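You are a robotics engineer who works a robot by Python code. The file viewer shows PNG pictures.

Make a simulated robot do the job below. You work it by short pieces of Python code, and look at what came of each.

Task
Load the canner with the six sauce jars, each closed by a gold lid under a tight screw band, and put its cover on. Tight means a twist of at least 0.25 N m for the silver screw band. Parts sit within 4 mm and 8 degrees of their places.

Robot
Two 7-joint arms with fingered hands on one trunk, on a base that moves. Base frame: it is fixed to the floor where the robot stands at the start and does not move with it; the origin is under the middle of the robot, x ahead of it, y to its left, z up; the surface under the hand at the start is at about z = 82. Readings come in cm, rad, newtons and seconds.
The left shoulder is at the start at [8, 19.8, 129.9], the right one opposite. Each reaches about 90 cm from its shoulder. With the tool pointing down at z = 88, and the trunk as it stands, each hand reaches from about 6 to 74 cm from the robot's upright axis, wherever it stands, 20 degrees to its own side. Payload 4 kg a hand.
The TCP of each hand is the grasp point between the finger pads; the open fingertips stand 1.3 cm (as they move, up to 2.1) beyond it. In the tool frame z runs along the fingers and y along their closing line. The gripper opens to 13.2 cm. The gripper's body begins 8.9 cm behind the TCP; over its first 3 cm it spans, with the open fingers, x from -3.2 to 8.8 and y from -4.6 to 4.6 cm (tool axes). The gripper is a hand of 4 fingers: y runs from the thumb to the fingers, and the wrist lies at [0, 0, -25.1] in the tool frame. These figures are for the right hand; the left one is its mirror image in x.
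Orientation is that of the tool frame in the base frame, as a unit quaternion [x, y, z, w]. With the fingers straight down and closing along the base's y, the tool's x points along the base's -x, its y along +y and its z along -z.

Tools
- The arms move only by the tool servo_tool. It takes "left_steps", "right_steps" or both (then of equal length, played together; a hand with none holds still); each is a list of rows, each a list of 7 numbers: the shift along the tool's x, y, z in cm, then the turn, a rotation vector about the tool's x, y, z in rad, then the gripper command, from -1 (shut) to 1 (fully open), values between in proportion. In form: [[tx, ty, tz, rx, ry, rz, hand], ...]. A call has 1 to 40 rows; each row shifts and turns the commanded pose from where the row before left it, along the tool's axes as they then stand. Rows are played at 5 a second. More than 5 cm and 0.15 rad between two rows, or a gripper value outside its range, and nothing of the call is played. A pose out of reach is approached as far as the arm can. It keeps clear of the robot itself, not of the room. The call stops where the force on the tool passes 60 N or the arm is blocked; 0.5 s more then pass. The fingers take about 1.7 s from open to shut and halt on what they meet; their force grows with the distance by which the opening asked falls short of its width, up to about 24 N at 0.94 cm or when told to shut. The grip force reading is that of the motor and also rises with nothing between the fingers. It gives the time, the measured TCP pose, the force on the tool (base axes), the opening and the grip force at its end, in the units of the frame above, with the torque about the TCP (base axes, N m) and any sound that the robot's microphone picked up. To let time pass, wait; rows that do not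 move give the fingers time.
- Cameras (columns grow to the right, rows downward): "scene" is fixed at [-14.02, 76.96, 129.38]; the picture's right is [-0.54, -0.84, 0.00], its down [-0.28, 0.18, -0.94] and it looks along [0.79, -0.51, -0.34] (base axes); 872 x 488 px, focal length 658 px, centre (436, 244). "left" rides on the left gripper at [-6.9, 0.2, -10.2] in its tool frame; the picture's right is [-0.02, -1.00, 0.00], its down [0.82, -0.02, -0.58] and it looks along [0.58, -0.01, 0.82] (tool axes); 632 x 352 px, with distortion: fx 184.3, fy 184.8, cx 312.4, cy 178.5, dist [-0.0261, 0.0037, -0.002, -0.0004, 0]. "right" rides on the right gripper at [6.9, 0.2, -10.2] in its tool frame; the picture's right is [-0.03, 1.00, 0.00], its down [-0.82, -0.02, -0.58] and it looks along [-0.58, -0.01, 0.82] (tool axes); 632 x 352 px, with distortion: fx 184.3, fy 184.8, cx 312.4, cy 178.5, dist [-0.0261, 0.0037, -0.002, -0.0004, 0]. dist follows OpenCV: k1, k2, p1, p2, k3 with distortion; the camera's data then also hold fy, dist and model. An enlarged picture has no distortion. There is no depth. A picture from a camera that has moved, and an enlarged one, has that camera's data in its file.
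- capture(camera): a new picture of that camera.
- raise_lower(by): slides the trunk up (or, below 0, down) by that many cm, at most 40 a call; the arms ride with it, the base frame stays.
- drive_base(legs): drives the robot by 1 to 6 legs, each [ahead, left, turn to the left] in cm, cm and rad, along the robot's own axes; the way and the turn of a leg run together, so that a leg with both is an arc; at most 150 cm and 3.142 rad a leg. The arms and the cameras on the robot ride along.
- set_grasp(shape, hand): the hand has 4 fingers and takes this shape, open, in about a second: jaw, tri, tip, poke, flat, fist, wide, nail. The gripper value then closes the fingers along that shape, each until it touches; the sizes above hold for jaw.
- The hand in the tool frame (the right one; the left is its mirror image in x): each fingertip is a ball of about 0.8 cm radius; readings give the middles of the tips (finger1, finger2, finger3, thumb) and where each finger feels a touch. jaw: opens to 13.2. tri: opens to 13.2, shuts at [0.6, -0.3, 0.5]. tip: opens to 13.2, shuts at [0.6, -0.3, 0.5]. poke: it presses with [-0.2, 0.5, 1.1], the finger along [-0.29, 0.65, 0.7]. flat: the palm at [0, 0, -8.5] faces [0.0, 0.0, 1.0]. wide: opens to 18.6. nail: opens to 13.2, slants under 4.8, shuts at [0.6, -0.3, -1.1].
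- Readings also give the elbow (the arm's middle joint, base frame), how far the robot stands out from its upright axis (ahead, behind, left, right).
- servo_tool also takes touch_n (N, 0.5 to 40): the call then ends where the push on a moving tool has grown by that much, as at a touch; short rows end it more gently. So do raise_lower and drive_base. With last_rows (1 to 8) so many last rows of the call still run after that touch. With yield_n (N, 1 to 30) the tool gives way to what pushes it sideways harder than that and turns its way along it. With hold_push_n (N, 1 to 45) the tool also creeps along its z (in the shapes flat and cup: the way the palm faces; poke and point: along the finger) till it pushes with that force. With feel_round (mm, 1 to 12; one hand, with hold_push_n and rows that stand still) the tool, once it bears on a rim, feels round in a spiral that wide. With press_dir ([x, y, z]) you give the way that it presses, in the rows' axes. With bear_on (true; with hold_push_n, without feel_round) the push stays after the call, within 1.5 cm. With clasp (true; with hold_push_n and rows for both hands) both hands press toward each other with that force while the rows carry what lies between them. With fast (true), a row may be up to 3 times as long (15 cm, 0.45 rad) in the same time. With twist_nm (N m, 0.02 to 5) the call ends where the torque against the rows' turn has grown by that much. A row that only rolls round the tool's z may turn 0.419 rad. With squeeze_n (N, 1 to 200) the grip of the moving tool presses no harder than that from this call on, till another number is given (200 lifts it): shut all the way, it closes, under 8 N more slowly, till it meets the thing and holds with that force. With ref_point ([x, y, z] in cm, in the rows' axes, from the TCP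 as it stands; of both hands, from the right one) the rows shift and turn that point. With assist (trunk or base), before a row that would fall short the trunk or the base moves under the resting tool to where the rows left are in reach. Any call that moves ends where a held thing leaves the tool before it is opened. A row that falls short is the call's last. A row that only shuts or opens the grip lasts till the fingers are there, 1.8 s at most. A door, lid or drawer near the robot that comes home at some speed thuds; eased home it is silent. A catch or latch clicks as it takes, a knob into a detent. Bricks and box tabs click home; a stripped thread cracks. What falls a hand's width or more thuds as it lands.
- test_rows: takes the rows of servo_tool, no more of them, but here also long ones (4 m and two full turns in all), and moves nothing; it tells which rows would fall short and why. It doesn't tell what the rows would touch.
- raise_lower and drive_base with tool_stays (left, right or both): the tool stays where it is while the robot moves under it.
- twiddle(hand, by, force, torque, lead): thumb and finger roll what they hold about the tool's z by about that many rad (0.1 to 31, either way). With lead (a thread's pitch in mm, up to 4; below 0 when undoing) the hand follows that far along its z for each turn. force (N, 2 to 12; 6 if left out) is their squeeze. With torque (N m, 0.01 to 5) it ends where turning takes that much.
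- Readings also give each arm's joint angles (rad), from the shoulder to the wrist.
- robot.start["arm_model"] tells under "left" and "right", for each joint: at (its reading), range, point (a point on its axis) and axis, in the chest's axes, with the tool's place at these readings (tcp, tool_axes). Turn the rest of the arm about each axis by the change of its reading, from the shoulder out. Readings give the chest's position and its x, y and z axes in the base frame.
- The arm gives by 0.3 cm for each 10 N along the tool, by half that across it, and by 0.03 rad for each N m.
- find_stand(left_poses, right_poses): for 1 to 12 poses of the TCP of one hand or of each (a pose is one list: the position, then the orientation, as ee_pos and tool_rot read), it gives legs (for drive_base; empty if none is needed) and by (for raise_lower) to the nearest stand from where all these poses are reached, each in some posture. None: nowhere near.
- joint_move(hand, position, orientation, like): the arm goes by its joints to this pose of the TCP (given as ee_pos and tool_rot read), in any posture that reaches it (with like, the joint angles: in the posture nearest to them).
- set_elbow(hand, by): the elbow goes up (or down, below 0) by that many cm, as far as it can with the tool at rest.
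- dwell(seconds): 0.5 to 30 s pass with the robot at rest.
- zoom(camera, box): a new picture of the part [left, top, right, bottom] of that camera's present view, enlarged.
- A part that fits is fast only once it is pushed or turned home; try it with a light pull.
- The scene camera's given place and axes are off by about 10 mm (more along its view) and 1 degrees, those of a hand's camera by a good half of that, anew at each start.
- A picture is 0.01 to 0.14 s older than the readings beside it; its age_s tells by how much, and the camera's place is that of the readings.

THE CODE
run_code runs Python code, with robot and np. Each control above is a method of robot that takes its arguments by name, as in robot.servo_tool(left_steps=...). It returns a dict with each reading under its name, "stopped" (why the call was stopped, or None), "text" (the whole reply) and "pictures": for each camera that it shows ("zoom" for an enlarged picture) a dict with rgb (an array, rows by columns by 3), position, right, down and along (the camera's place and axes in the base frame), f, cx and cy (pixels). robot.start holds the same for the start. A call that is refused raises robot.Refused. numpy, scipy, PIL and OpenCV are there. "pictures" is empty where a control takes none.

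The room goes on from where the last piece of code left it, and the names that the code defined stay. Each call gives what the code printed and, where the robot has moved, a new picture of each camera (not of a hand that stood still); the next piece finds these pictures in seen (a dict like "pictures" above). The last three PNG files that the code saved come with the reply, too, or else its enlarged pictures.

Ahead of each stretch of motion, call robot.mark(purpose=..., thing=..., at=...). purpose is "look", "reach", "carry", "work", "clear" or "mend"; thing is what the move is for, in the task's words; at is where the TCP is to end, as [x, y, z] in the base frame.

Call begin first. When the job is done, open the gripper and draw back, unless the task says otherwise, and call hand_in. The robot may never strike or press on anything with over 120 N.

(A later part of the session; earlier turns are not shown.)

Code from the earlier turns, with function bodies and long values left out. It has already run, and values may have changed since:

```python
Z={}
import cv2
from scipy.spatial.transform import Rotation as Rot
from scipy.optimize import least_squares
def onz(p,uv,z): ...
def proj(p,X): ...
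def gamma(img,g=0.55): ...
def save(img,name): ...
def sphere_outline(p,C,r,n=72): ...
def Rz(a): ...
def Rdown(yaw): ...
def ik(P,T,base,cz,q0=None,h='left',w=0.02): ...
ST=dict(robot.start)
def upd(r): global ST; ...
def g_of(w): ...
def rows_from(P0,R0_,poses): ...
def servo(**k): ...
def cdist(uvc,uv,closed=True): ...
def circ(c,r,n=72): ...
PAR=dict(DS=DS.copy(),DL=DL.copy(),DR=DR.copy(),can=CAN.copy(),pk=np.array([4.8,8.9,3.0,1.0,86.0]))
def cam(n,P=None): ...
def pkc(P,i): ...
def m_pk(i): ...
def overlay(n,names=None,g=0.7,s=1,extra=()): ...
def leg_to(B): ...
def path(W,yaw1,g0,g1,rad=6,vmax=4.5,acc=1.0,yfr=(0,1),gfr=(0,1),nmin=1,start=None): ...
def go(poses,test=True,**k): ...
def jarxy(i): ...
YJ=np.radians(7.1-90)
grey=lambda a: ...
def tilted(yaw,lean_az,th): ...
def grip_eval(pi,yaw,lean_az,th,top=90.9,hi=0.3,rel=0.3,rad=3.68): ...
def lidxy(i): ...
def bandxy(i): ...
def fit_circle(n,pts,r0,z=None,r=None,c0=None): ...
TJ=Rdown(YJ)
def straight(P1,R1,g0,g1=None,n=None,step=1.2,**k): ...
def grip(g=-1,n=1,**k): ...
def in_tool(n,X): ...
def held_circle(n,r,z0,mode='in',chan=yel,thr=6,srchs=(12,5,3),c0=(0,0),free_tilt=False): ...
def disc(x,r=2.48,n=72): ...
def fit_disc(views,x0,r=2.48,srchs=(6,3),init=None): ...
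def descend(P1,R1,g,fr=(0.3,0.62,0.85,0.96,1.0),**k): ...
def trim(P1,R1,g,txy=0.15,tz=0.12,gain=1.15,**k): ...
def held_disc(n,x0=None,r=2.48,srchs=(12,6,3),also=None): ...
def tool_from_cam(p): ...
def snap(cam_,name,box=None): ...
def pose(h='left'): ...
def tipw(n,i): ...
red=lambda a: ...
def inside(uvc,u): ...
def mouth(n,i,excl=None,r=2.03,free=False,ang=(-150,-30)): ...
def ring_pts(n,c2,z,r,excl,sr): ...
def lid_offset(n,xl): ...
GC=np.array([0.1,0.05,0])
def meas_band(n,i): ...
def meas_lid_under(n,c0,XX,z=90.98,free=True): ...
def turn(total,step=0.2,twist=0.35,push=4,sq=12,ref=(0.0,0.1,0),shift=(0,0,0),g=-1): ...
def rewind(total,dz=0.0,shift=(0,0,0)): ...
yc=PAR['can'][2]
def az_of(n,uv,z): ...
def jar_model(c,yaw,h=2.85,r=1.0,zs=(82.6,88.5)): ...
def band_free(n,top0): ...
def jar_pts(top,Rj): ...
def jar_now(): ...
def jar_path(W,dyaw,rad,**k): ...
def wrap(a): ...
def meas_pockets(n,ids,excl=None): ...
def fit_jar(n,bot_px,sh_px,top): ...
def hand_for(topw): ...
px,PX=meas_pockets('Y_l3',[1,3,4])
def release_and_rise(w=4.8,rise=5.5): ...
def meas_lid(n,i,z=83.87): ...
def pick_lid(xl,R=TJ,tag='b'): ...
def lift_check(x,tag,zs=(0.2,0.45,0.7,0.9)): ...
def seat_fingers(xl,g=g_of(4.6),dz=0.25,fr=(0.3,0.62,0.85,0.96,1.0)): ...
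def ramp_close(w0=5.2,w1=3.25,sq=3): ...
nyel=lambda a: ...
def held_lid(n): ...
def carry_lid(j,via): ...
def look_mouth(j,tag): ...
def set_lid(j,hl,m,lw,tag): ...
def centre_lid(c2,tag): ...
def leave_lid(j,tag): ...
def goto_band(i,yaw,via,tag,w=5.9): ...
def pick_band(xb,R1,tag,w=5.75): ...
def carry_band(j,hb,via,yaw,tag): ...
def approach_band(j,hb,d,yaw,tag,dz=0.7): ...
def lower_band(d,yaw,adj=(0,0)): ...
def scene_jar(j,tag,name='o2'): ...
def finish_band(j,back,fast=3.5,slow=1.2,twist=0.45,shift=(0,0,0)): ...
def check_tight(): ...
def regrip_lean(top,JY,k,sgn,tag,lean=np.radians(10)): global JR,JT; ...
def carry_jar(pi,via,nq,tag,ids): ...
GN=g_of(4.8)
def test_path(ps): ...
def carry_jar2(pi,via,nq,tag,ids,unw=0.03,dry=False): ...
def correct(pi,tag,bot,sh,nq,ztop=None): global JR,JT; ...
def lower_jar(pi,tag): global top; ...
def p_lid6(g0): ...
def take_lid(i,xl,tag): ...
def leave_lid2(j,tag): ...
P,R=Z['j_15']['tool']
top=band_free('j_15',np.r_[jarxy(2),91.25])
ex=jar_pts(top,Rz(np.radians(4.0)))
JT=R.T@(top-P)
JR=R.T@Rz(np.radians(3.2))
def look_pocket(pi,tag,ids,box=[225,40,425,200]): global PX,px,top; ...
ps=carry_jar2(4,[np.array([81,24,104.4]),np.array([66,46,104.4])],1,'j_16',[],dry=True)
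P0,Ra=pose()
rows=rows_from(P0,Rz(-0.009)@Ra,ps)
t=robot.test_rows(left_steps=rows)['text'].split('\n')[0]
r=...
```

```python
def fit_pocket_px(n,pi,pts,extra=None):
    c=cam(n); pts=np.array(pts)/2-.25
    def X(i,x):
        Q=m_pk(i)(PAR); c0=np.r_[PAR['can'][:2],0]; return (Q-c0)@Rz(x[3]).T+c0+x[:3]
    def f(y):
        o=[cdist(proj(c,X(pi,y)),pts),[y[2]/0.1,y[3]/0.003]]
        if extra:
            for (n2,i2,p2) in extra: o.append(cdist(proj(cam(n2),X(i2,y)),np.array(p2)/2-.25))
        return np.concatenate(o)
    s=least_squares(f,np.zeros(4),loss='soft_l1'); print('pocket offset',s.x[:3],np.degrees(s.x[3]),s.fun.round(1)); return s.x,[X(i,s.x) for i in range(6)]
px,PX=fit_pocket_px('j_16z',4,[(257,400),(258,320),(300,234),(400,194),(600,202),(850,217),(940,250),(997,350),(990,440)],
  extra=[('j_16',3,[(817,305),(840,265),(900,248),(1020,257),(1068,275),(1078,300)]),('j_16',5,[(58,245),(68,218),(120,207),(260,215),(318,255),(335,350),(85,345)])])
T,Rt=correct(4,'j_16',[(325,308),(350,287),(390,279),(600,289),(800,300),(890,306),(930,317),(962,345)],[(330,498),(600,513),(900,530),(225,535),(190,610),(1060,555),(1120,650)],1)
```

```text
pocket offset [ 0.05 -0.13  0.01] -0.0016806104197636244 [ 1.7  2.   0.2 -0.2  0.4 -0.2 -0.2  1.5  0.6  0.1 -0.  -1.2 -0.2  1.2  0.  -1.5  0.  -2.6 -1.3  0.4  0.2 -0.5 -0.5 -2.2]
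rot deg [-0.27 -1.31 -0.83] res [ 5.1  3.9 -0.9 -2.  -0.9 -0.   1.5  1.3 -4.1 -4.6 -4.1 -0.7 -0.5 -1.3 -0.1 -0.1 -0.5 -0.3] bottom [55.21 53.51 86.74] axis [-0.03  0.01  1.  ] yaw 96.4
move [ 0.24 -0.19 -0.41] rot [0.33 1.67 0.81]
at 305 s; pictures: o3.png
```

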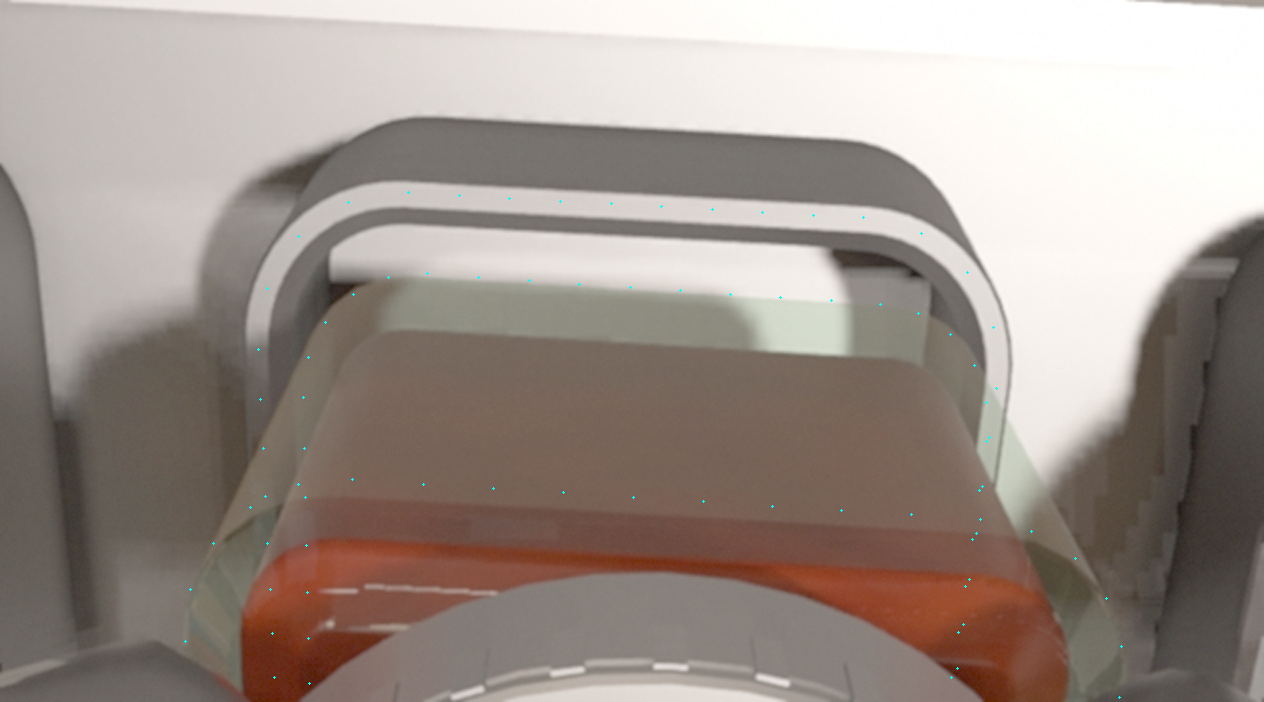

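```python
P0,Ra=pose()
r=go([((P0+T)/2,Rot.from_rotvec(Rot.from_matrix(Rt@Ra.T).as_rotvec()/2).as_matrix()@Ra,-1),(T,Rt,-1),(T,Rt,-1)])
look_pocket(4,'j_17',[3,4,5])
```

```text
t=305.6 stop=None P=[55.54 53.56 94.52] yaw=-170.9 zax=[-0.031, 0.008, -1.0] F=[-0.7, -0.3, -3.0] Tq=[-0.01, -0.01, -0.01] w=3.86 gf=20.0 q=[1.477, -0.035, 1.185, 0.705, 0.855, -2.368, -1.63] cz=134.96
   > left_touch: [[-1.56, 2.38, 0.42], [1.62, 2.31, 0.48], [1.67, -2.23, 0.52], [-1.68, -2.31, 0.5]]
   > left joints allow a turn about the tool's z of: [1.745, -4.712]
band top [55.31 53.54 94.7 ] in tool [-0.09  0.09 -0.24] 64 90 med 0.67
pockets offset [ 0.05 -0.07 -0.  ] yaw 0.18 [24, 18, 21] med 0.12
jar bottom [55.27 53.56 86.1 ] pocket [55.22 53.41 85.51]
at 306 s; pictures: scene, left, o2.png, o1.png
```

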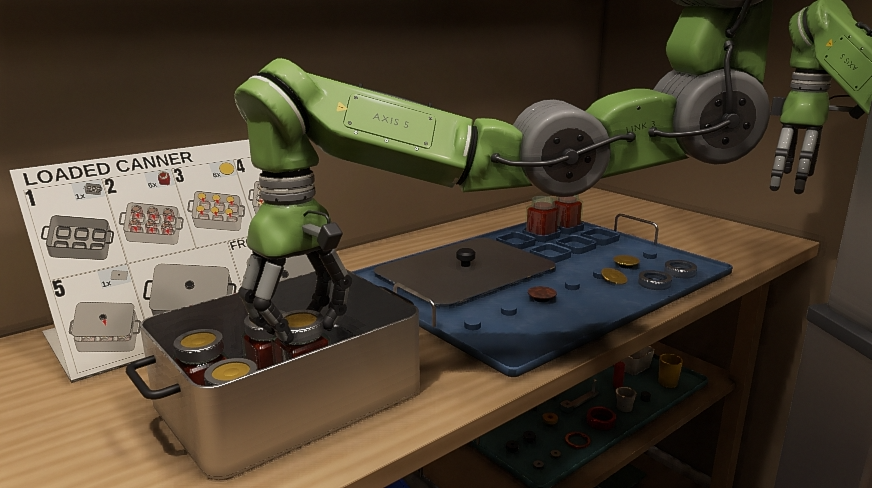

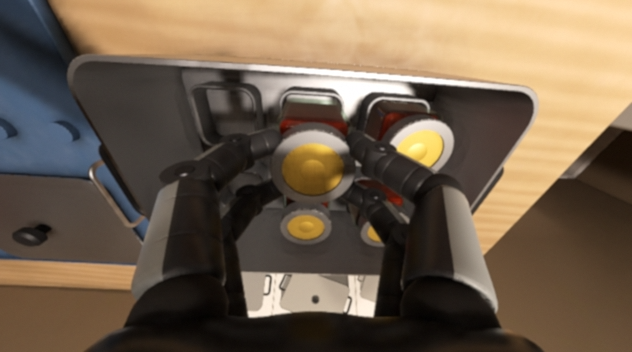

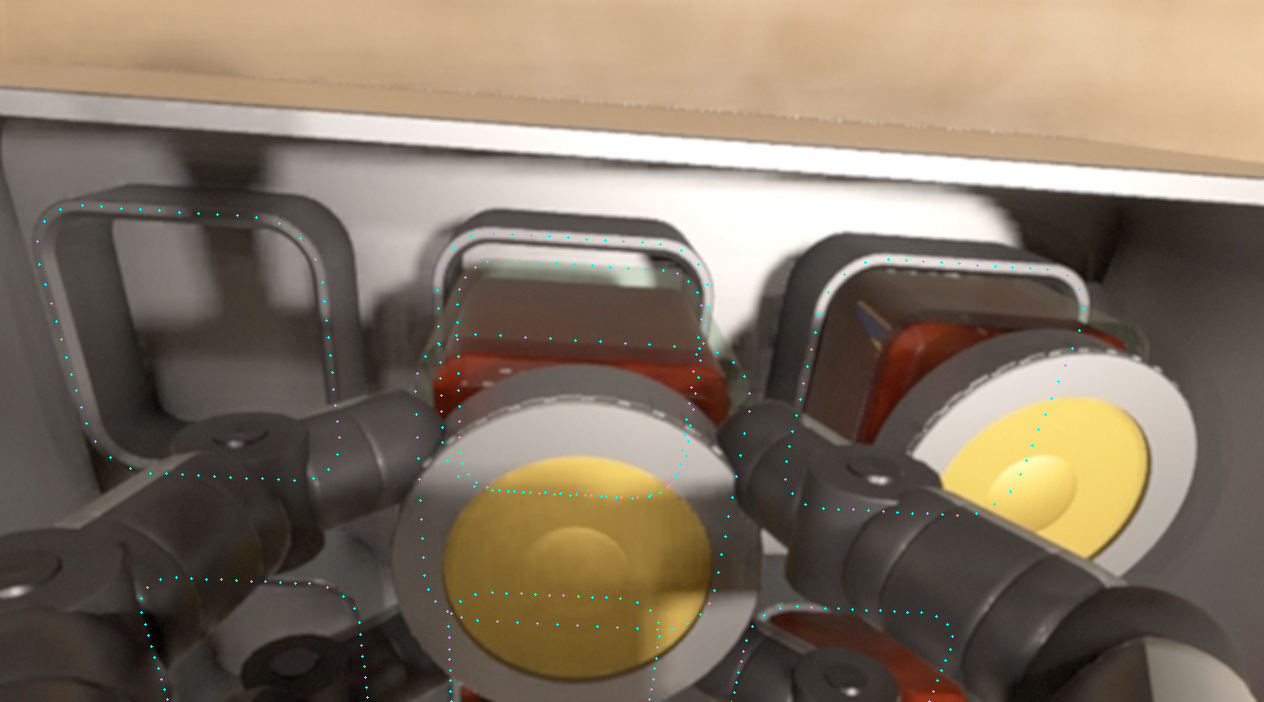

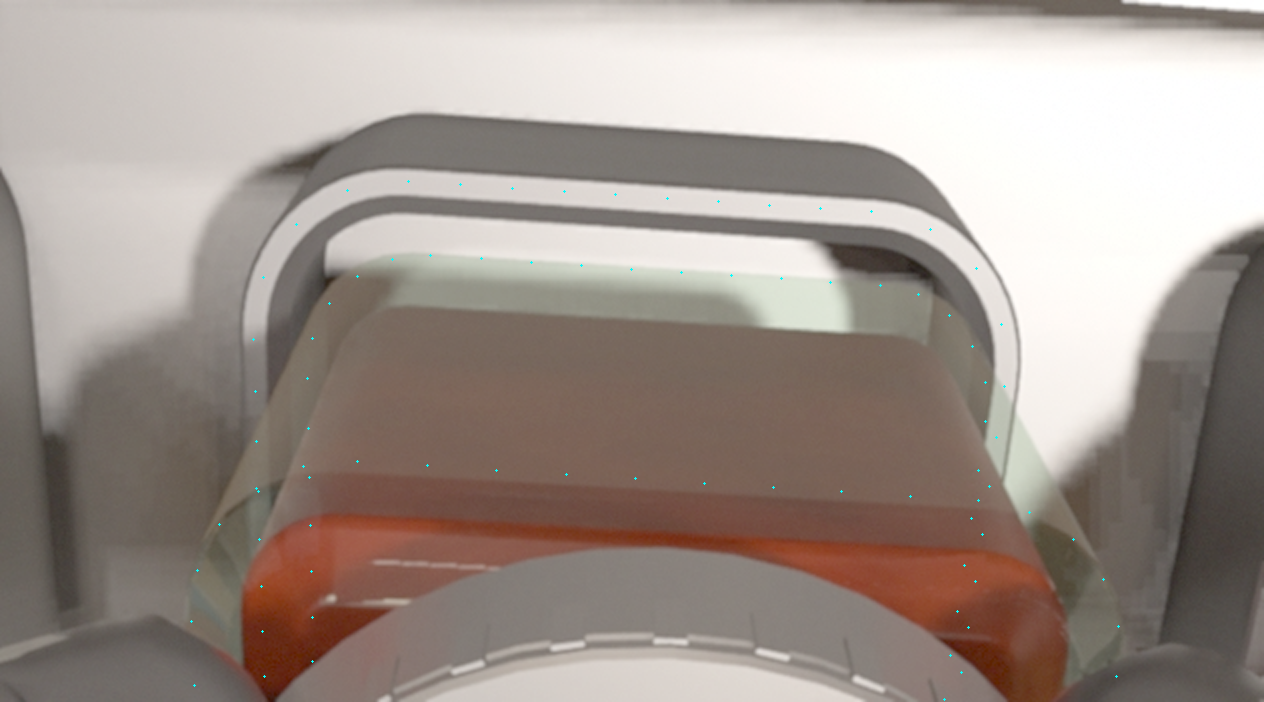

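```python
r=lower_jar(4,'j_18')
```

```text
t=309.0 stop=stopped in row 14 (left hand): the force on the tool changed by as much as was asked; the commanded pose now lies on the row's line, as far along as the tool got P=[55.52 53.48 91.2 ] yaw=-170.9 zax=[-0.031, 0.008, -1.0] F=[-0.5, 1.5, -1.5] Tq=[0.08, -0.02, 0.0] w=3.89 gf=19.8 q=[1.475, -0.033, 1.091, 0.737, 0.784, -2.26, -1.7] cz=134.96
   > left_touch: [[-1.6, 2.42, 0.46], [1.66, 2.31, 0.39], [1.54, -2.22, 0.52], [-1.57, -2.33, 0.51]]
   > left joints allow a turn about the tool's z of: [1.396, -4.887]
   > stopped in row 14 (left hand): the force on the tool changed by as much as was asked; the commanded pose now lies on the row's line, as far along as the tool got
went down 3.4044487543218196 expected 3.4140908556832414
band top [55.45 53.36 91.3 ] in tool [-0.09  0.08 -0.25] 72 90 med 0.47
at 309 s; pictures: scene, left, o1.png
```

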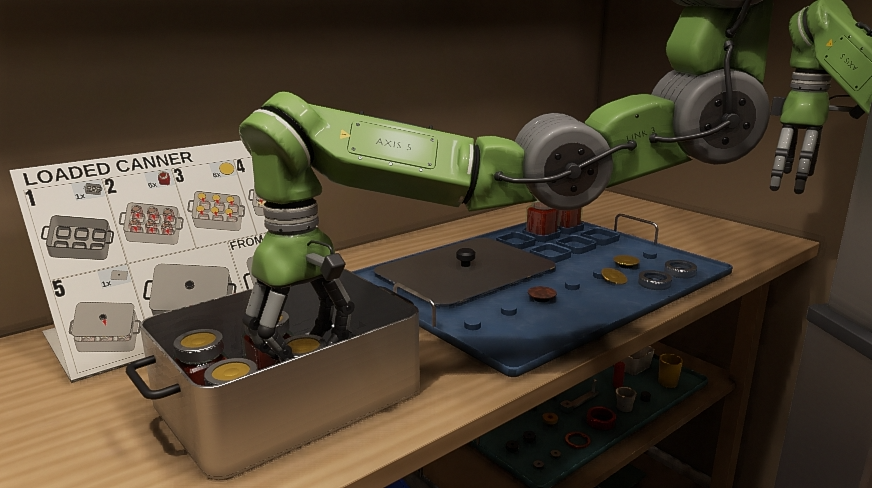

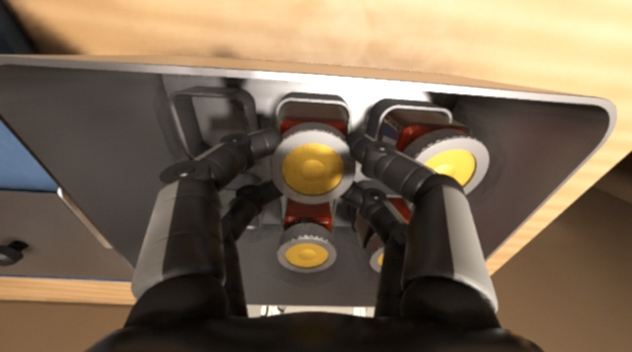

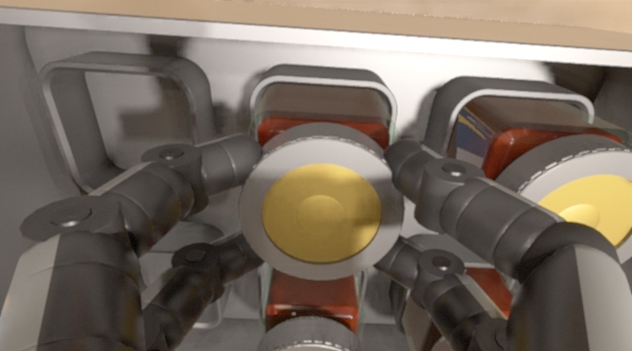

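```python
r=go(release_and_rise(rise=6.3))
BB=(22.3,-14.4,np.radians(-22)); print(leg_to(BB), ST['robot x, y, heading'], ST['stands out'])
print({k:(np.round(v,2) if np.size(v)<14 else '...') for k,v in PAR.items()})
for nm,P_,yw_,cz in [('J5',[*jarxy(5),91.2],-83,134.6),('J5',[*jarxy(5),89.8],-83,134.6),('J4',[*jarxy(4),91.2],-83,134.6),('p2',[*pkc(PAR,2),104.4],-83,134.6),('p5',[*pkc(PAR,5),104.4],-83,134.6),('b4',[*bandxy(4),84.2],-30,134.6),('l4',[63.84,-9.31,83.3],-83,134.6)]:
    q,e=ik(P_,Rdown(np.radians(yw_)),BB,cz,q0=[0,0.3,0.8,0.6,0.7,-2.1,1.0]); print(nm,q.round(2),round(e,2))
r=robot.capture(camera='right'); save(gamma(r['pictures']['right']['rgb'],.6),'o1')
```

```text
t=311.6 stop=None P=[55.39 53.53 97.41] yaw=-170.9 zax=[-0.031, 0.008, -1.0] F=[0.2, -0.8, -0.4] Tq=[0.02, 0.02, 0.0] w=4.84 gf=0.1 q=[1.478, -0.038, 1.281, 0.656, 0.915, -2.45, -1.574] cz=134.96
   > left joints allow a turn about the tool's z of: [1.745, -4.712]
[6.594000737299661, -9.50972660774164, 0.00202756456124753] [19.76, -3.11, -0.386] [47.9, 27.5, 73.2, 27.5]
{'DS': array([-1.31, -0.7 ,  1.21, -0.  , -0.  , -0.  ]), 'DL': array([-0.13,  0.21, -0.08, -0.01,  0.  , -0.01]), 'DR': array([-0.12, -0.63, -0.1 ,  0.01, -0.  , -0.01]), 'can': array([59.92, 54.1 ,  0.13, 10.47, 14.42,  2.55, 93.54]), 'pk': array([ 4.79,  8.99,  3.17,  1.29, 85.51]), 'lid': '...', 'lidg': array([ 2.48, 83.9 ]), 'band': array([ 54.52,  19.17,  55.58,  10.85,  56.64,   2.53,  57.7 ,  -5.8 ,  58.74, -14.09,  59.8 , -22.43]), 'bandg': array([ 2.83,  1.98, 84.12]), 'jar': array([ 79.65,  -7.85,  80.62, -15.71,  81.57, -23.59,  89.  ,  -6.6 ,  89.97, -14.45,  90.91, -22.37]), 'jarg': array([ 2.47, 90.87])}
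J5 [-0.03  0.73  0.47  0.39  0.63 -1.94  1.16] 0.0
J5 [-0.03  0.75  0.42  0.39  0.6  -1.89  1.14] 0.0
J4 [ 0.1   0.46  0.72  0.5   0.7  -2.07  1.11] 0.0
p2 [ 1.38  0.41  1.01  0.56  1.1  -2.64  0.22] 0.0
p5 [ 1.54  0.1   1.33  0.61  1.21 -2.77  0.18] 0.0
b4 [-0.22 -0.87  1.18  1.39  0.72 -2.11  2.38] 0.0
l4 [ 0.02 -0.69  1.01  1.42  0.75 -2.16  1.24] 0.0
at 312 s; pictures: scene, left, o1.png
```

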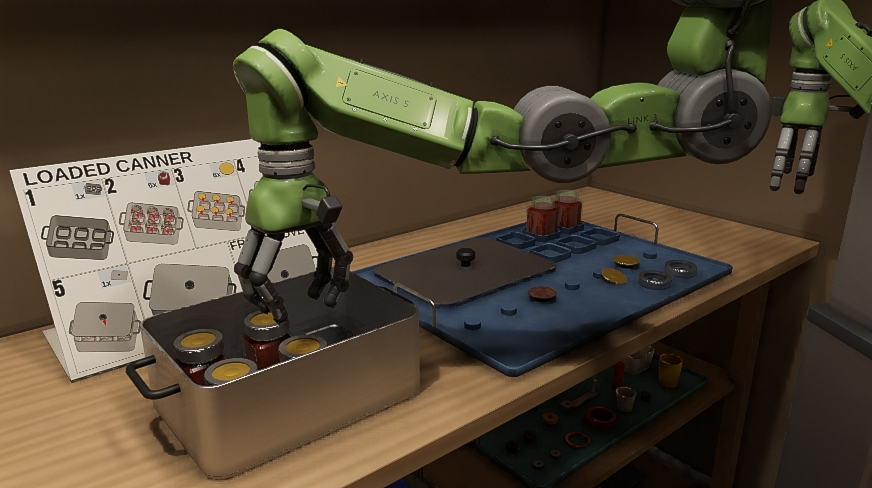

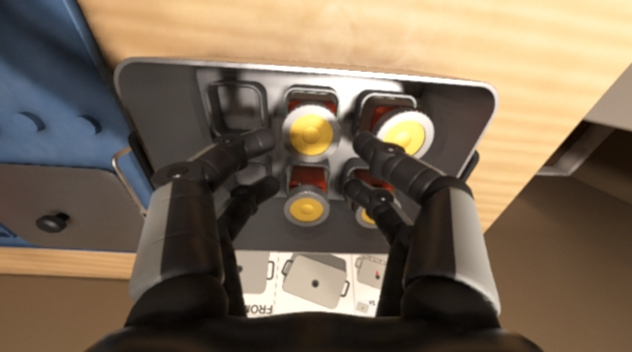

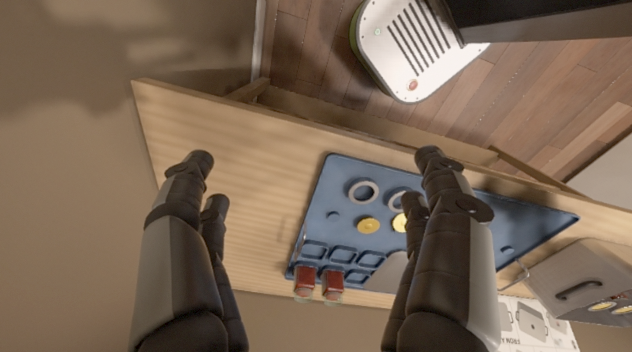

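```python
snap('right','k_0',[200,0,560,200]); save(gamma(Z['k_0']['rgb'],.55),'o1')
snap('right','k_0f'); c=cam('k_0f')
dd_=np.array([np.cos(yc),np.sin(yc)]); uu_=np.array([-np.sin(yc),np.cos(yc)])
for nm,u in [('base corner',(408,103)),('base edge r',(490,45)),('base l',(352,35)),('shelf l',(268,85)),('shelf r',(490,150)),('table fl',(130,80)),('table mid',(420,150)),('wallfoot',(257,20))]:
    print(nm,[(z,np.round([onz(c,np.array([u],float),z)[0][:2]@dd_,onz(c,np.array([u],float),z)[0][:2]@uu_],1).tolist()) for z in (0,15,25,35,50,82)])
```

```text
base corner [(0, [47.1, 13.7]), (15, [45.8, 5.8]), (25, [44.9, 0.6]), (35, [44.1, -4.7]), (50, [42.8, -12.5]), (82, [40.1, -29.3])]
base edge r [(0, [11.6, 38.4]), (15, [15.1, 27.2]), (25, [17.4, 19.7]), (35, [19.8, 12.3]), (50, [23.3, 1.1]), (82, [30.7, -22.8])]
base l [(0, [26.7, -29.0]), (15, [28.1, -31.1]), (25, [29.1, -32.5]), (35, [30.1, -33.9]), (50, [31.6, -36.0]), (82, [34.7, -40.5])]
shelf l [(0, [59.1, -65.2]), (15, [56.2, -62.4]), (25, [54.3, -60.6]), (35, [52.3, -58.7]), (50, [49.4, -55.9]), (82, [43.2, -50.0])]
shelf r [(0, [58.3, 83.4]), (15, [55.5, 66.1]), (25, [53.7, 54.6]), (35, [51.8, 43.1]), (50, [49.0, 25.8]), (82, [43.0, -11.0])]
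table fl [(0, [76.2, -139.7]), (15, [71.0, -126.9]), (25, [67.5, -118.3]), (35, [64.0, -109.8]), (50, [58.8, -97.0]), (82, [47.7, -69.6])]
table mid [(0, [71.2, 37.5]), (15, [66.6, 26.4]), (25, [63.6, 19.0]), (35, [60.6, 11.7]), (50, [56.1, 0.6]), (82, [46.4, -23.0])]
wallfoot [(0, [33.0, -73.8]), (15, [33.6, -69.9]), (25, [34.0, -67.3]), (35, [34.4, -64.7]), (50, [35.0, -60.7]), (82, [36.3, -52.3])]
at 312 s; pictures: o1.png
```

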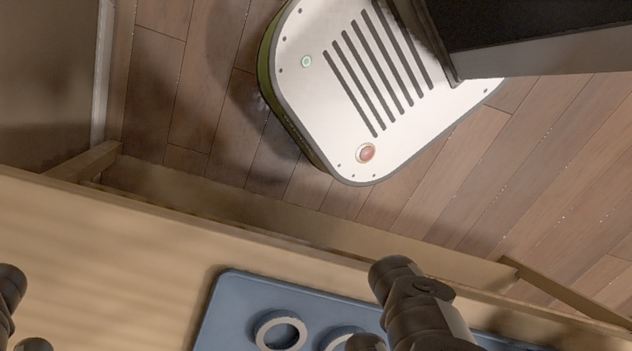

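```python
robot.mark(purpose='reach',thing='gold lid',at=[*lidxy(5),83.3])
r=upd(robot.drive_base(legs=[leg_to(BB)])) or ST
print(ST['stopped'],ST['robot x, y, heading'],ST['left_ee_pos'],ST['right_ee_pos'],ST['chest position'],ST['time'])
print(pose()[0])
b=np.r_[lidxy(5),0]-TJ@GC
def p_lid5(g0): return path([np.array([71,30,98.0]),np.array([77,3,94.5]),np.r_[b[:2],90.0],np.r_[b[:2],86.5]],YJ,g0,GN,rad=[12,10,3],gfr=(0,0.6),yfr=(0.05,0.85),acc=0.8)
ps=p_lid5(1); print(len(ps),test_path(ps)); print([p[0].round(1).tolist() for p in ps])
```

```text
None [22.6, -15.0, -0.384] [57.96, 41.82, 97.48] [52.31, -48.39, 101.34] [22.6, -15.01, 135.02] 313.4
[57.87 41.97 97.57]
20 every row is in reach
[[58.5, 41.4, 97.6], [59.6, 40.4, 97.6], [61.4, 38.7, 97.7], [63.7, 36.5, 97.7], [66.4, 33.6, 97.7], [69.0, 29.9, 97.6], [71.1, 25.9, 97.3], [72.7, 21.8, 96.9], [73.8, 17.4, 96.4], [74.8, 13.1, 95.8], [75.5, 8.7, 95.2], [75.5, 4.3, 94.5], [74.8, -0.1, 93.7], [73.4, -4.3, 92.8], [71.5, -8.3, 91.9], [69.8, -11.8, 91.1], [68.5, -14.6, 90.4], [67.7, -16.2, 88.8], [67.5, -16.5, 87.3], [67.5, -16.5, 86.5]]
at 313 s; pictures: scene, right, left
```

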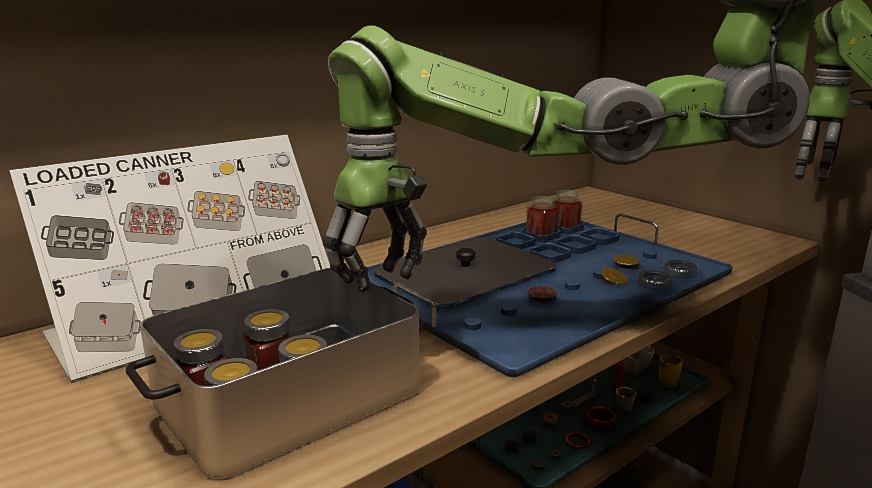

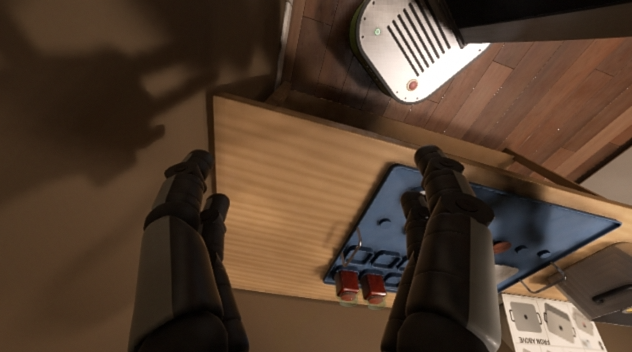

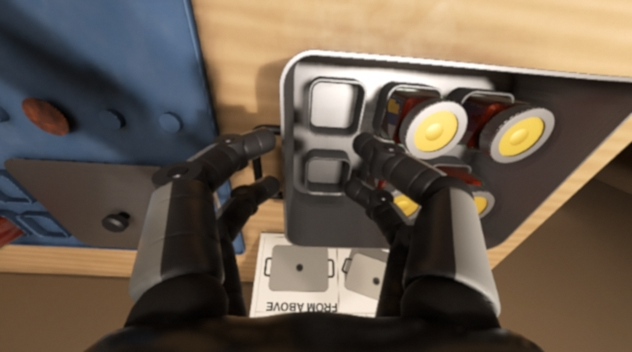

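```python
snap('left','k_full'); snap('left','k_cov',[0,130,260,276]); snap('left','k_can',[250,30,570,260]); snap('left','k_card',[245,225,405,315])
r=upd(robot.set_grasp(shape='nail',hand='left'))
r=go(p_lid5(1))
snap('left','k_1',[235,70,405,210]); xl=meas_lid('k_1',5); save(overlay('k_1',s=2,extra=[circ(xl,2.47)]),'o1')
save(gamma(Z['k_cov']['rgb'],.6),'o2'); save(gamma(Z['k_can']['rgb'],.7),'o3')
```

```text
t=319.6 stop=None P=[ 67.52 -16.56  86.8 ] yaw=-82.9 zax=[-0.003, -0.0, -1.0] F=[-0.1, -0.6, 0.1] Tq=[0.04, 0.0, 0.0] w=4.87 gf=0.0 q=[-0.129, -0.649, 1.401, 0.948, 0.721, -2.105, 1.356] cz=134.54
   > left joints allow a turn about the tool's z of: [4.712, -1.745]
lid [ 67.63 -16.4   83.81] vs model [ 0.05  0.   -0.06] 90 med 0.04
at 320 s; pictures: scene, left, o1.png, o2.png, o3.png
```

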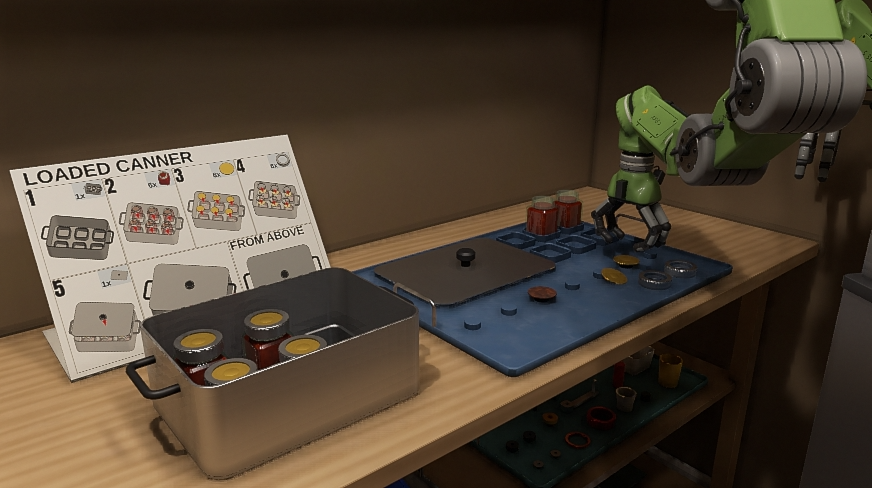

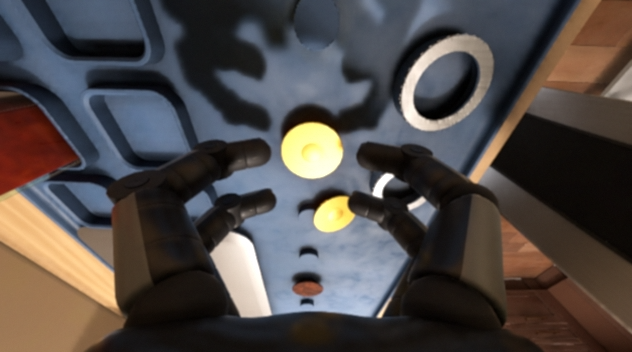

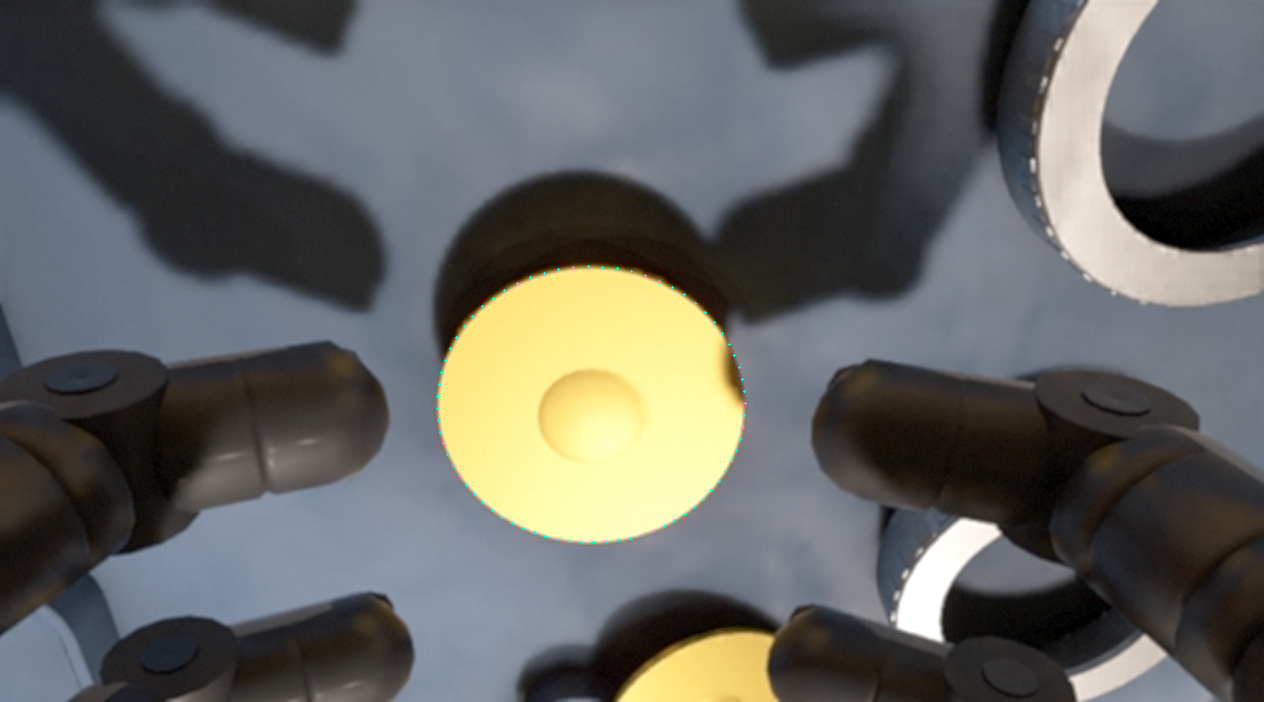

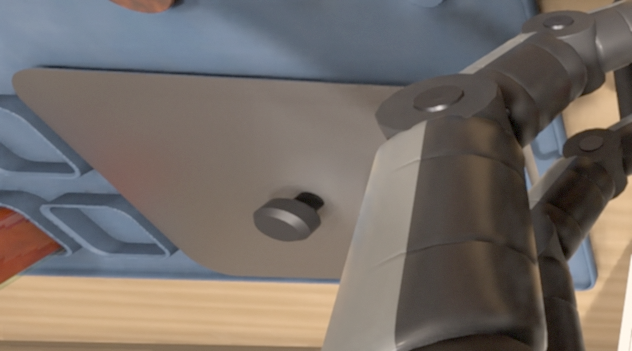

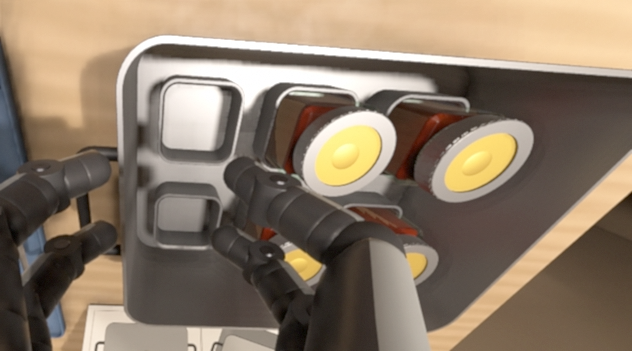

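```python
hl=take_lid(5,xl,'k_2')
def four(): return all(isinstance(a,(list,tuple)) and len(a)==3 for a in ST['left_touch'])
print(ST['left_touch'],four())
if hl is not None and four():
    tz=np.array(ST['left_touch'])[:,2]
    if np.ptp(tz)<0.25 and -0.75<tz.mean()<-0.35:
        robot.mark(purpose='carry',thing='gold lid',at=[*jarxy(4),90.8])
        P0,_=pose(); hl=np.array([0.03,-0.03,-0.5])
        r=carry_lid(4,[np.r_[P0[:2],88.5],np.array([76,-15.6,94.2])])
        hl,m,lw=look_mouth(4,'k_4')
```

```text
t=320.9 stop=None P=[ 67.91 -16.4   83.14] yaw=-82.9 zax=[-0.003, -0.0, -1.0] F=[-0.7, -0.2, 0.0] Tq=[0.04, 0.0, -0.03] w=4.87 gf=0.0 q=[-0.124, -0.593, 1.299, 0.92, 0.658, -1.991, 1.288] cz=134.54
   > left joints allow a turn about the tool's z of: [4.538, -1.745]
lid [ 67.65 -16.36  83.9 ] vs model [0.07 0.04 0.03] 90 med 0.03
lid in tool [ 0.16 -0.12 -0.75]
t=322.3 stop=None P=[ 67.82 -16.59  83.29] yaw=-82.9 zax=[-0.003, -0.0, -1.0] F=[0.0, 0.1, 4.4] Tq=[-0.01, -0.01, -0.02] w=3.09 gf=5.4 q=[-0.124, -0.593, 1.302, 0.922, 0.66, -1.993, 1.29] cz=134.67
   > left_touch: [[-1.47, 1.81, -0.64], [1.48, 1.84, -0.59], [1.6, -1.75, -0.62], [-1.65, -1.92, -0.54]]
   > left joints allow a turn about the tool's z of: [4.538, -1.745]
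tips [[-1.8, 2.06, -1.17], [1.79, 2.06, -1.16], [1.85, -2.2, -1.24], [-1.79, -2.36, -1.15]]
held lid [-0.12 -0.01 -0.75] 61 med 0.26
[[-1.47, 1.81, -0.64], [1.48, 1.84, -0.59], [1.6, -1.75, -0.62], [-1.65, -1.92, -0.54]] True
t=325.3 stop=None P=[ 89.9  -14.27  93.3 ] yaw=-82.9 zax=[0.001, 0.004, -1.0] F=[0.3, 0.6, -0.6] Tq=[0.01, 0.01, -0.01] w=2.98 gf=5.4 q=[0.105, 0.405, 0.915, 0.368, 0.7, -2.08, 1.107] cz=134.6
   > left_touch: [[-1.46, 1.78, -0.57], [1.56, 1.8, -0.56], [1.45, -1.92, -0.46], [-1.54, -2.01, -0.47]]
   > left joints allow a turn about the tool's z of: [4.189, -1.92]
held lid [-0.02 -0.01 -0.52] 60 med 0.25
mouth [ 89.98 -14.58   2.04] 48 rms 0.02 vs model [ 0.01 -0.14]
lid-mouth [-0.13  0.18] height 2.860995519506403
at 325 s; pictures: scene, left, o1.png
```

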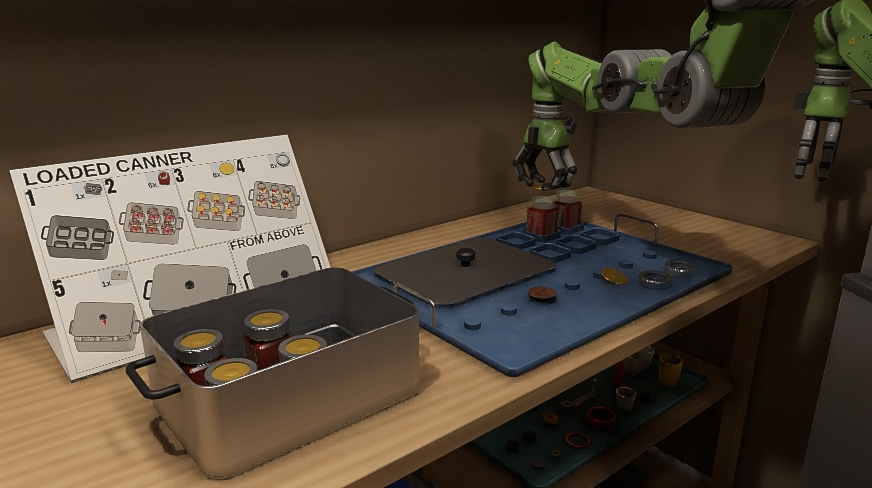

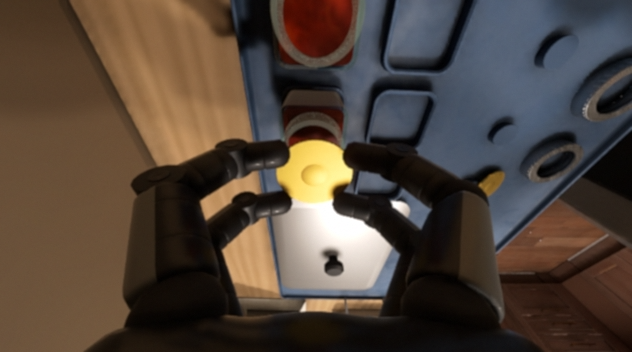

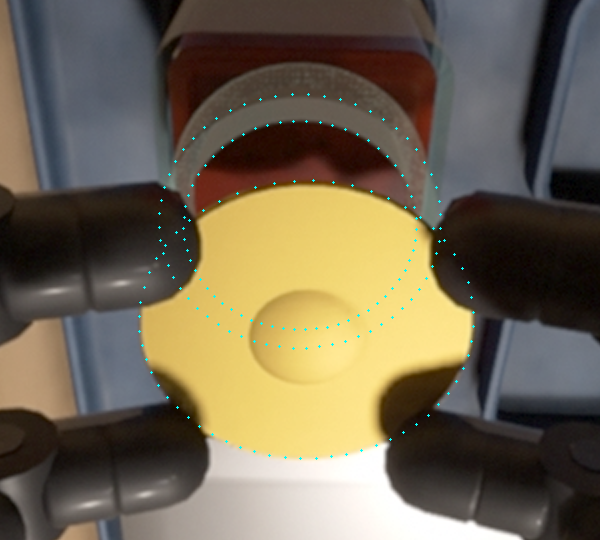

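```python
lw=lw+np.array([0,0.03,0])
c2,l2=set_lid(4,hl,m,lw,'k_5')
```

```text
t=326.6 stop=None P=[ 90.45 -14.78  90.78] yaw=-82.9 zax=[0.006, 0.0, -1.0] F=[0.2, 0.5, -0.5] Tq=[0.0, 0.0, 0.0] w=2.98 gf=5.1 q=[0.103, 0.429, 0.829, 0.375, 0.654, -1.99, 1.059] cz=134.6
   > left_touch: [[-1.54, 1.84, -0.65], [1.5, 1.82, -0.64], [1.52, -1.86, -0.48], [-1.45, -1.98, -0.49]]
   > left joints allow a turn about the tool's z of: [4.189, -1.92]
t=328.8 stop=None P=[ 90.48 -14.77  90.78] yaw=-82.9 zax=[0.006, 0.0, -1.0] F=[0.3, 0.1, 0.3] Tq=[0.0, -0.01, 0.02] w=4.82 gf=0.1 q=[0.103, 0.431, 0.827, 0.375, 0.653, -1.988, 1.059] cz=134.6
   > left joints allow a turn about the tool's z of: [4.189, -1.92]
disc [ 90.06 -14.57  90.95] tilt 0.2 down az -88.0 rms 0.39 [72] zrange 90.94 90.96
neck [ 89.99 -14.57] 52 rms 0.16 lid [ 90.06 -14.58   2.48] lid-neck [ 0.06 -0.02]
at 329 s; pictures: scene, left, o1.png
```

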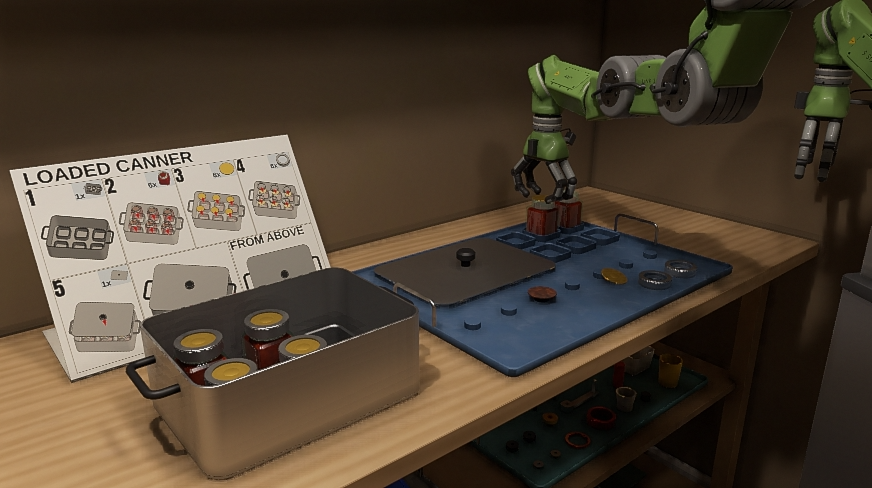

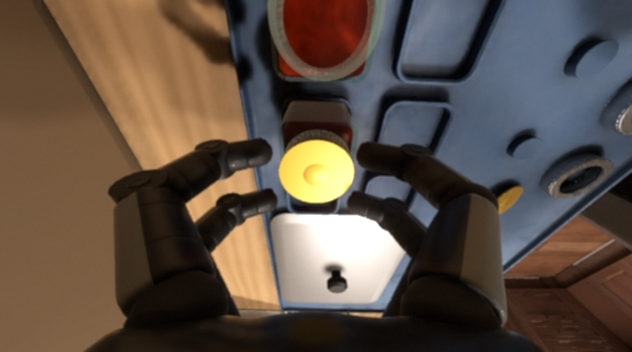

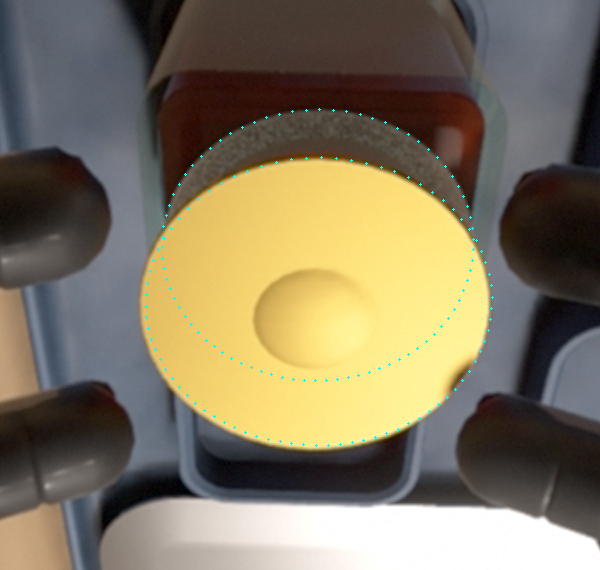

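```python
c2,l2,x=leave_lid2(4,'k_7'); LOFF=l2[:2]-c2
yw=np.radians(-115); R1=Rdown(yw); b=np.r_[bandxy(4),0]-R1@GC
via=[np.array([72,-14.3,94.0])]
t=test_path(path(via+[np.r_[b[:2],89.0],np.r_[b[:2],86.6]],yw,1,g_of(5.9),rad=[7]*len(via)+[2.5],yfr=(0,0.8),gfr=(0,0.7),acc=0.8)+[(np.r_[b[:2],84.2],R1,g_of(5.9))]); print(t)
if t.startswith('every') and np.hypot(*LOFF)<0.13: xb=goto_band(4,yw,via,'k_8')
```

```text
t=330.3 stop=None P=[ 90.32 -14.75  94.26] yaw=-82.9 zax=[0.006, 0.0, -1.0] F=[0.7, -0.4, 0.2] Tq=[-0.02, -0.01, 0.0] w=8.38 gf=0.1 q=[0.103, 0.426, 0.906, 0.379, 0.717, -2.107, 1.124] cz=134.6
   > left joints allow a turn about the tool's z of: [4.363, -1.92]
disc [ 90.05 -14.59  90.81] tilt 0.5 down az -18.9 rms 0.14 [72] zrange 90.79 90.83
neck [ 89.98 -14.61] 51 rms 0.7 lid [ 90.06 -14.67   2.45] lid-neck [ 0.07 -0.06]
every row is in reach
t=334.2 stop=None P=[ 58.32 -13.98  86.94] yaw=-115.1 zax=[0.002, -0.003, -1.0] F=[0.0, -0.3, 0.8] Tq=[-0.01, -0.02, -0.02] w=5.86 gf=0.1 q=[-0.218, -0.979, 1.302, 1.415, 0.749, -2.152, 0.915] cz=134.65
   > left joints allow a turn about the tool's z of: [4.189, -2.094]
band [ 58.67 -14.14  84.12] vs model [-0.07 -0.05] 66 72 med 0.74
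at 334 s; pictures: scene, left, o1.png
```

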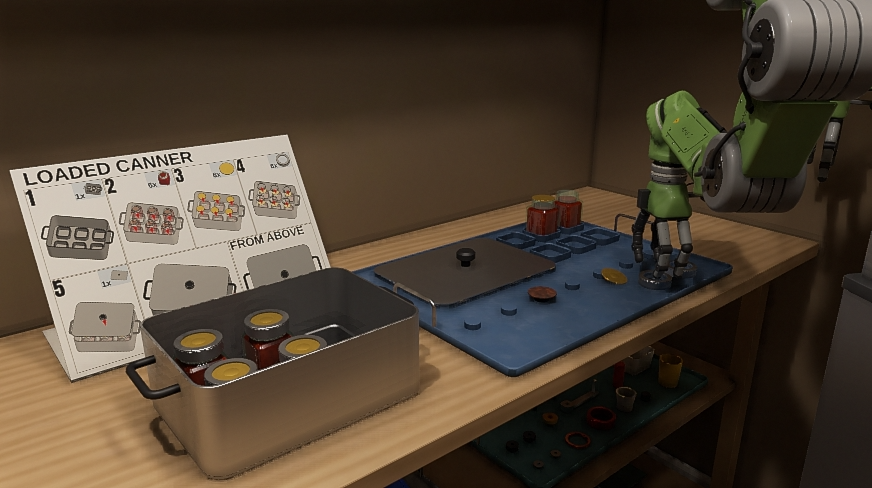

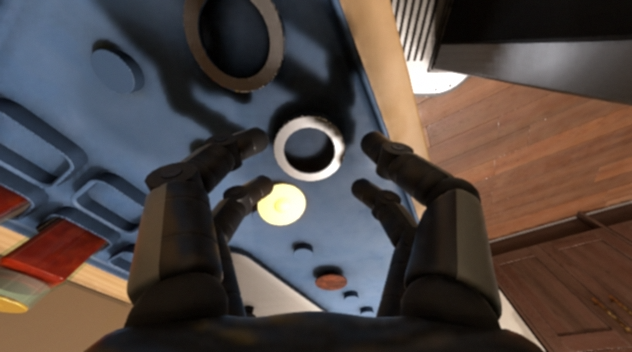

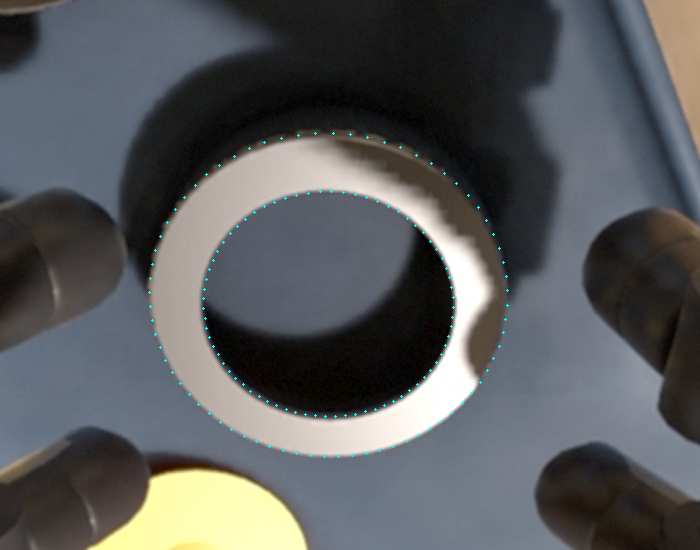

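```python
snap('left','k_l4',[240,165,330,240])
hb=pick_band(xb,Rdown(yw),'k_9'); print(hb)
snap('left','k_l4b',[230,180,330,270])
YS=np.radians(14.5); R1=Rdown(YS); tgt=jarxy(4)-(R1@np.r_[hb[:2],0])[:2]; P0,_=pose()
via=[np.r_[P0[:2],88.5],np.array([72,-14.3,94.8])]
t=test_path(path(via+[np.r_[tgt,95.3],np.r_[tgt,94.3]],YS,-1,-1,rad=[2]+[6]*(len(via)-1)+[3],yfr=(0.2,0.9),acc=0.8)); print(t)
ok=four() and np.degrees(np.abs(hb[3:]).max())<2.5 and abs(hb[2])<0.25
if ok and t.startswith('every'): hb,d=carry_band(4,hb,via,YS,'k_10')
```

```text
t=335.7 stop=None P=[ 58.75 -14.17  84.15] yaw=-115.0 zax=[-0.006, 0.001, -1.0] F=[1.2, -0.2, -0.3] Tq=[-0.02, 0.0, -0.06] w=5.71 gf=0.1 q=[-0.215, -0.911, 1.236, 1.358, 0.707, -2.079, 0.867] cz=134.64
   > left joints allow a turn about the tool's z of: [4.014, -2.269]
held band [-0.02 -0.07 -0.06] tilt deg [ 0.1  -0.22] 81 76 med 0.51
t=336.8 stop=None P=[ 58.74 -14.16  84.16] yaw=-115.0 zax=[-0.006, 0.001, -1.0] F=[-0.1, -0.5, -0.7] Tq=[-0.01, 0.02, -0.01] w=4.09 gf=10.0 q=[-0.215, -0.913, 1.236, 1.358, 0.707, -2.079, 0.867] cz=134.64
   > left_touch: [[-1.56, 2.3, 0.47], [1.45, 2.38, 0.6], [1.63, -2.32, 0.49], [-1.49, -2.42, 0.6]]
   > left joints allow a turn about the tool's z of: [4.014, -2.269]
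tips [[-1.71, 2.9, 0.49], [1.85, 2.88, 0.54], [1.78, -2.79, 0.57], [-1.89, -2.79, 0.44]]
held band [-0.05  0.06 -0.15] tilt deg [-0.19 -0.55] 46 76 med 0.46
[-0.05  0.06 -0.15 -0.   -0.01]
every row is in reach
t=342.1 stop=None P=[ 90.02 -14.67  94.34] yaw=14.6 zax=[0.002, 0.002, -1.0] F=[-1.0, -0.1, -0.2] Tq=[0.0, 0.0, 0.0] w=4.07 gf=10.6 q=[0.101, 0.421, 1.018, 0.216, 0.674, -2.028, 2.782] cz=134.59
   > left_touch: [[-1.56, 2.33, 0.5], [1.46, 2.45, 0.51], [1.61, -2.31, 0.48], [-1.45, -2.39, 0.52]]
   > left joints allow a turn about the tool's z of: [6.109, -0.175]
held band [-0.05  0.06 -0.08] tilt deg [-0.53 -0.29] 30 78 med 0.51
lid under [ 90.01 -14.59  90.98] 98 med 0.27
band-lid [0.03 0.   3.4 ]
at 342 s; pictures: scene, left, o1.png
```

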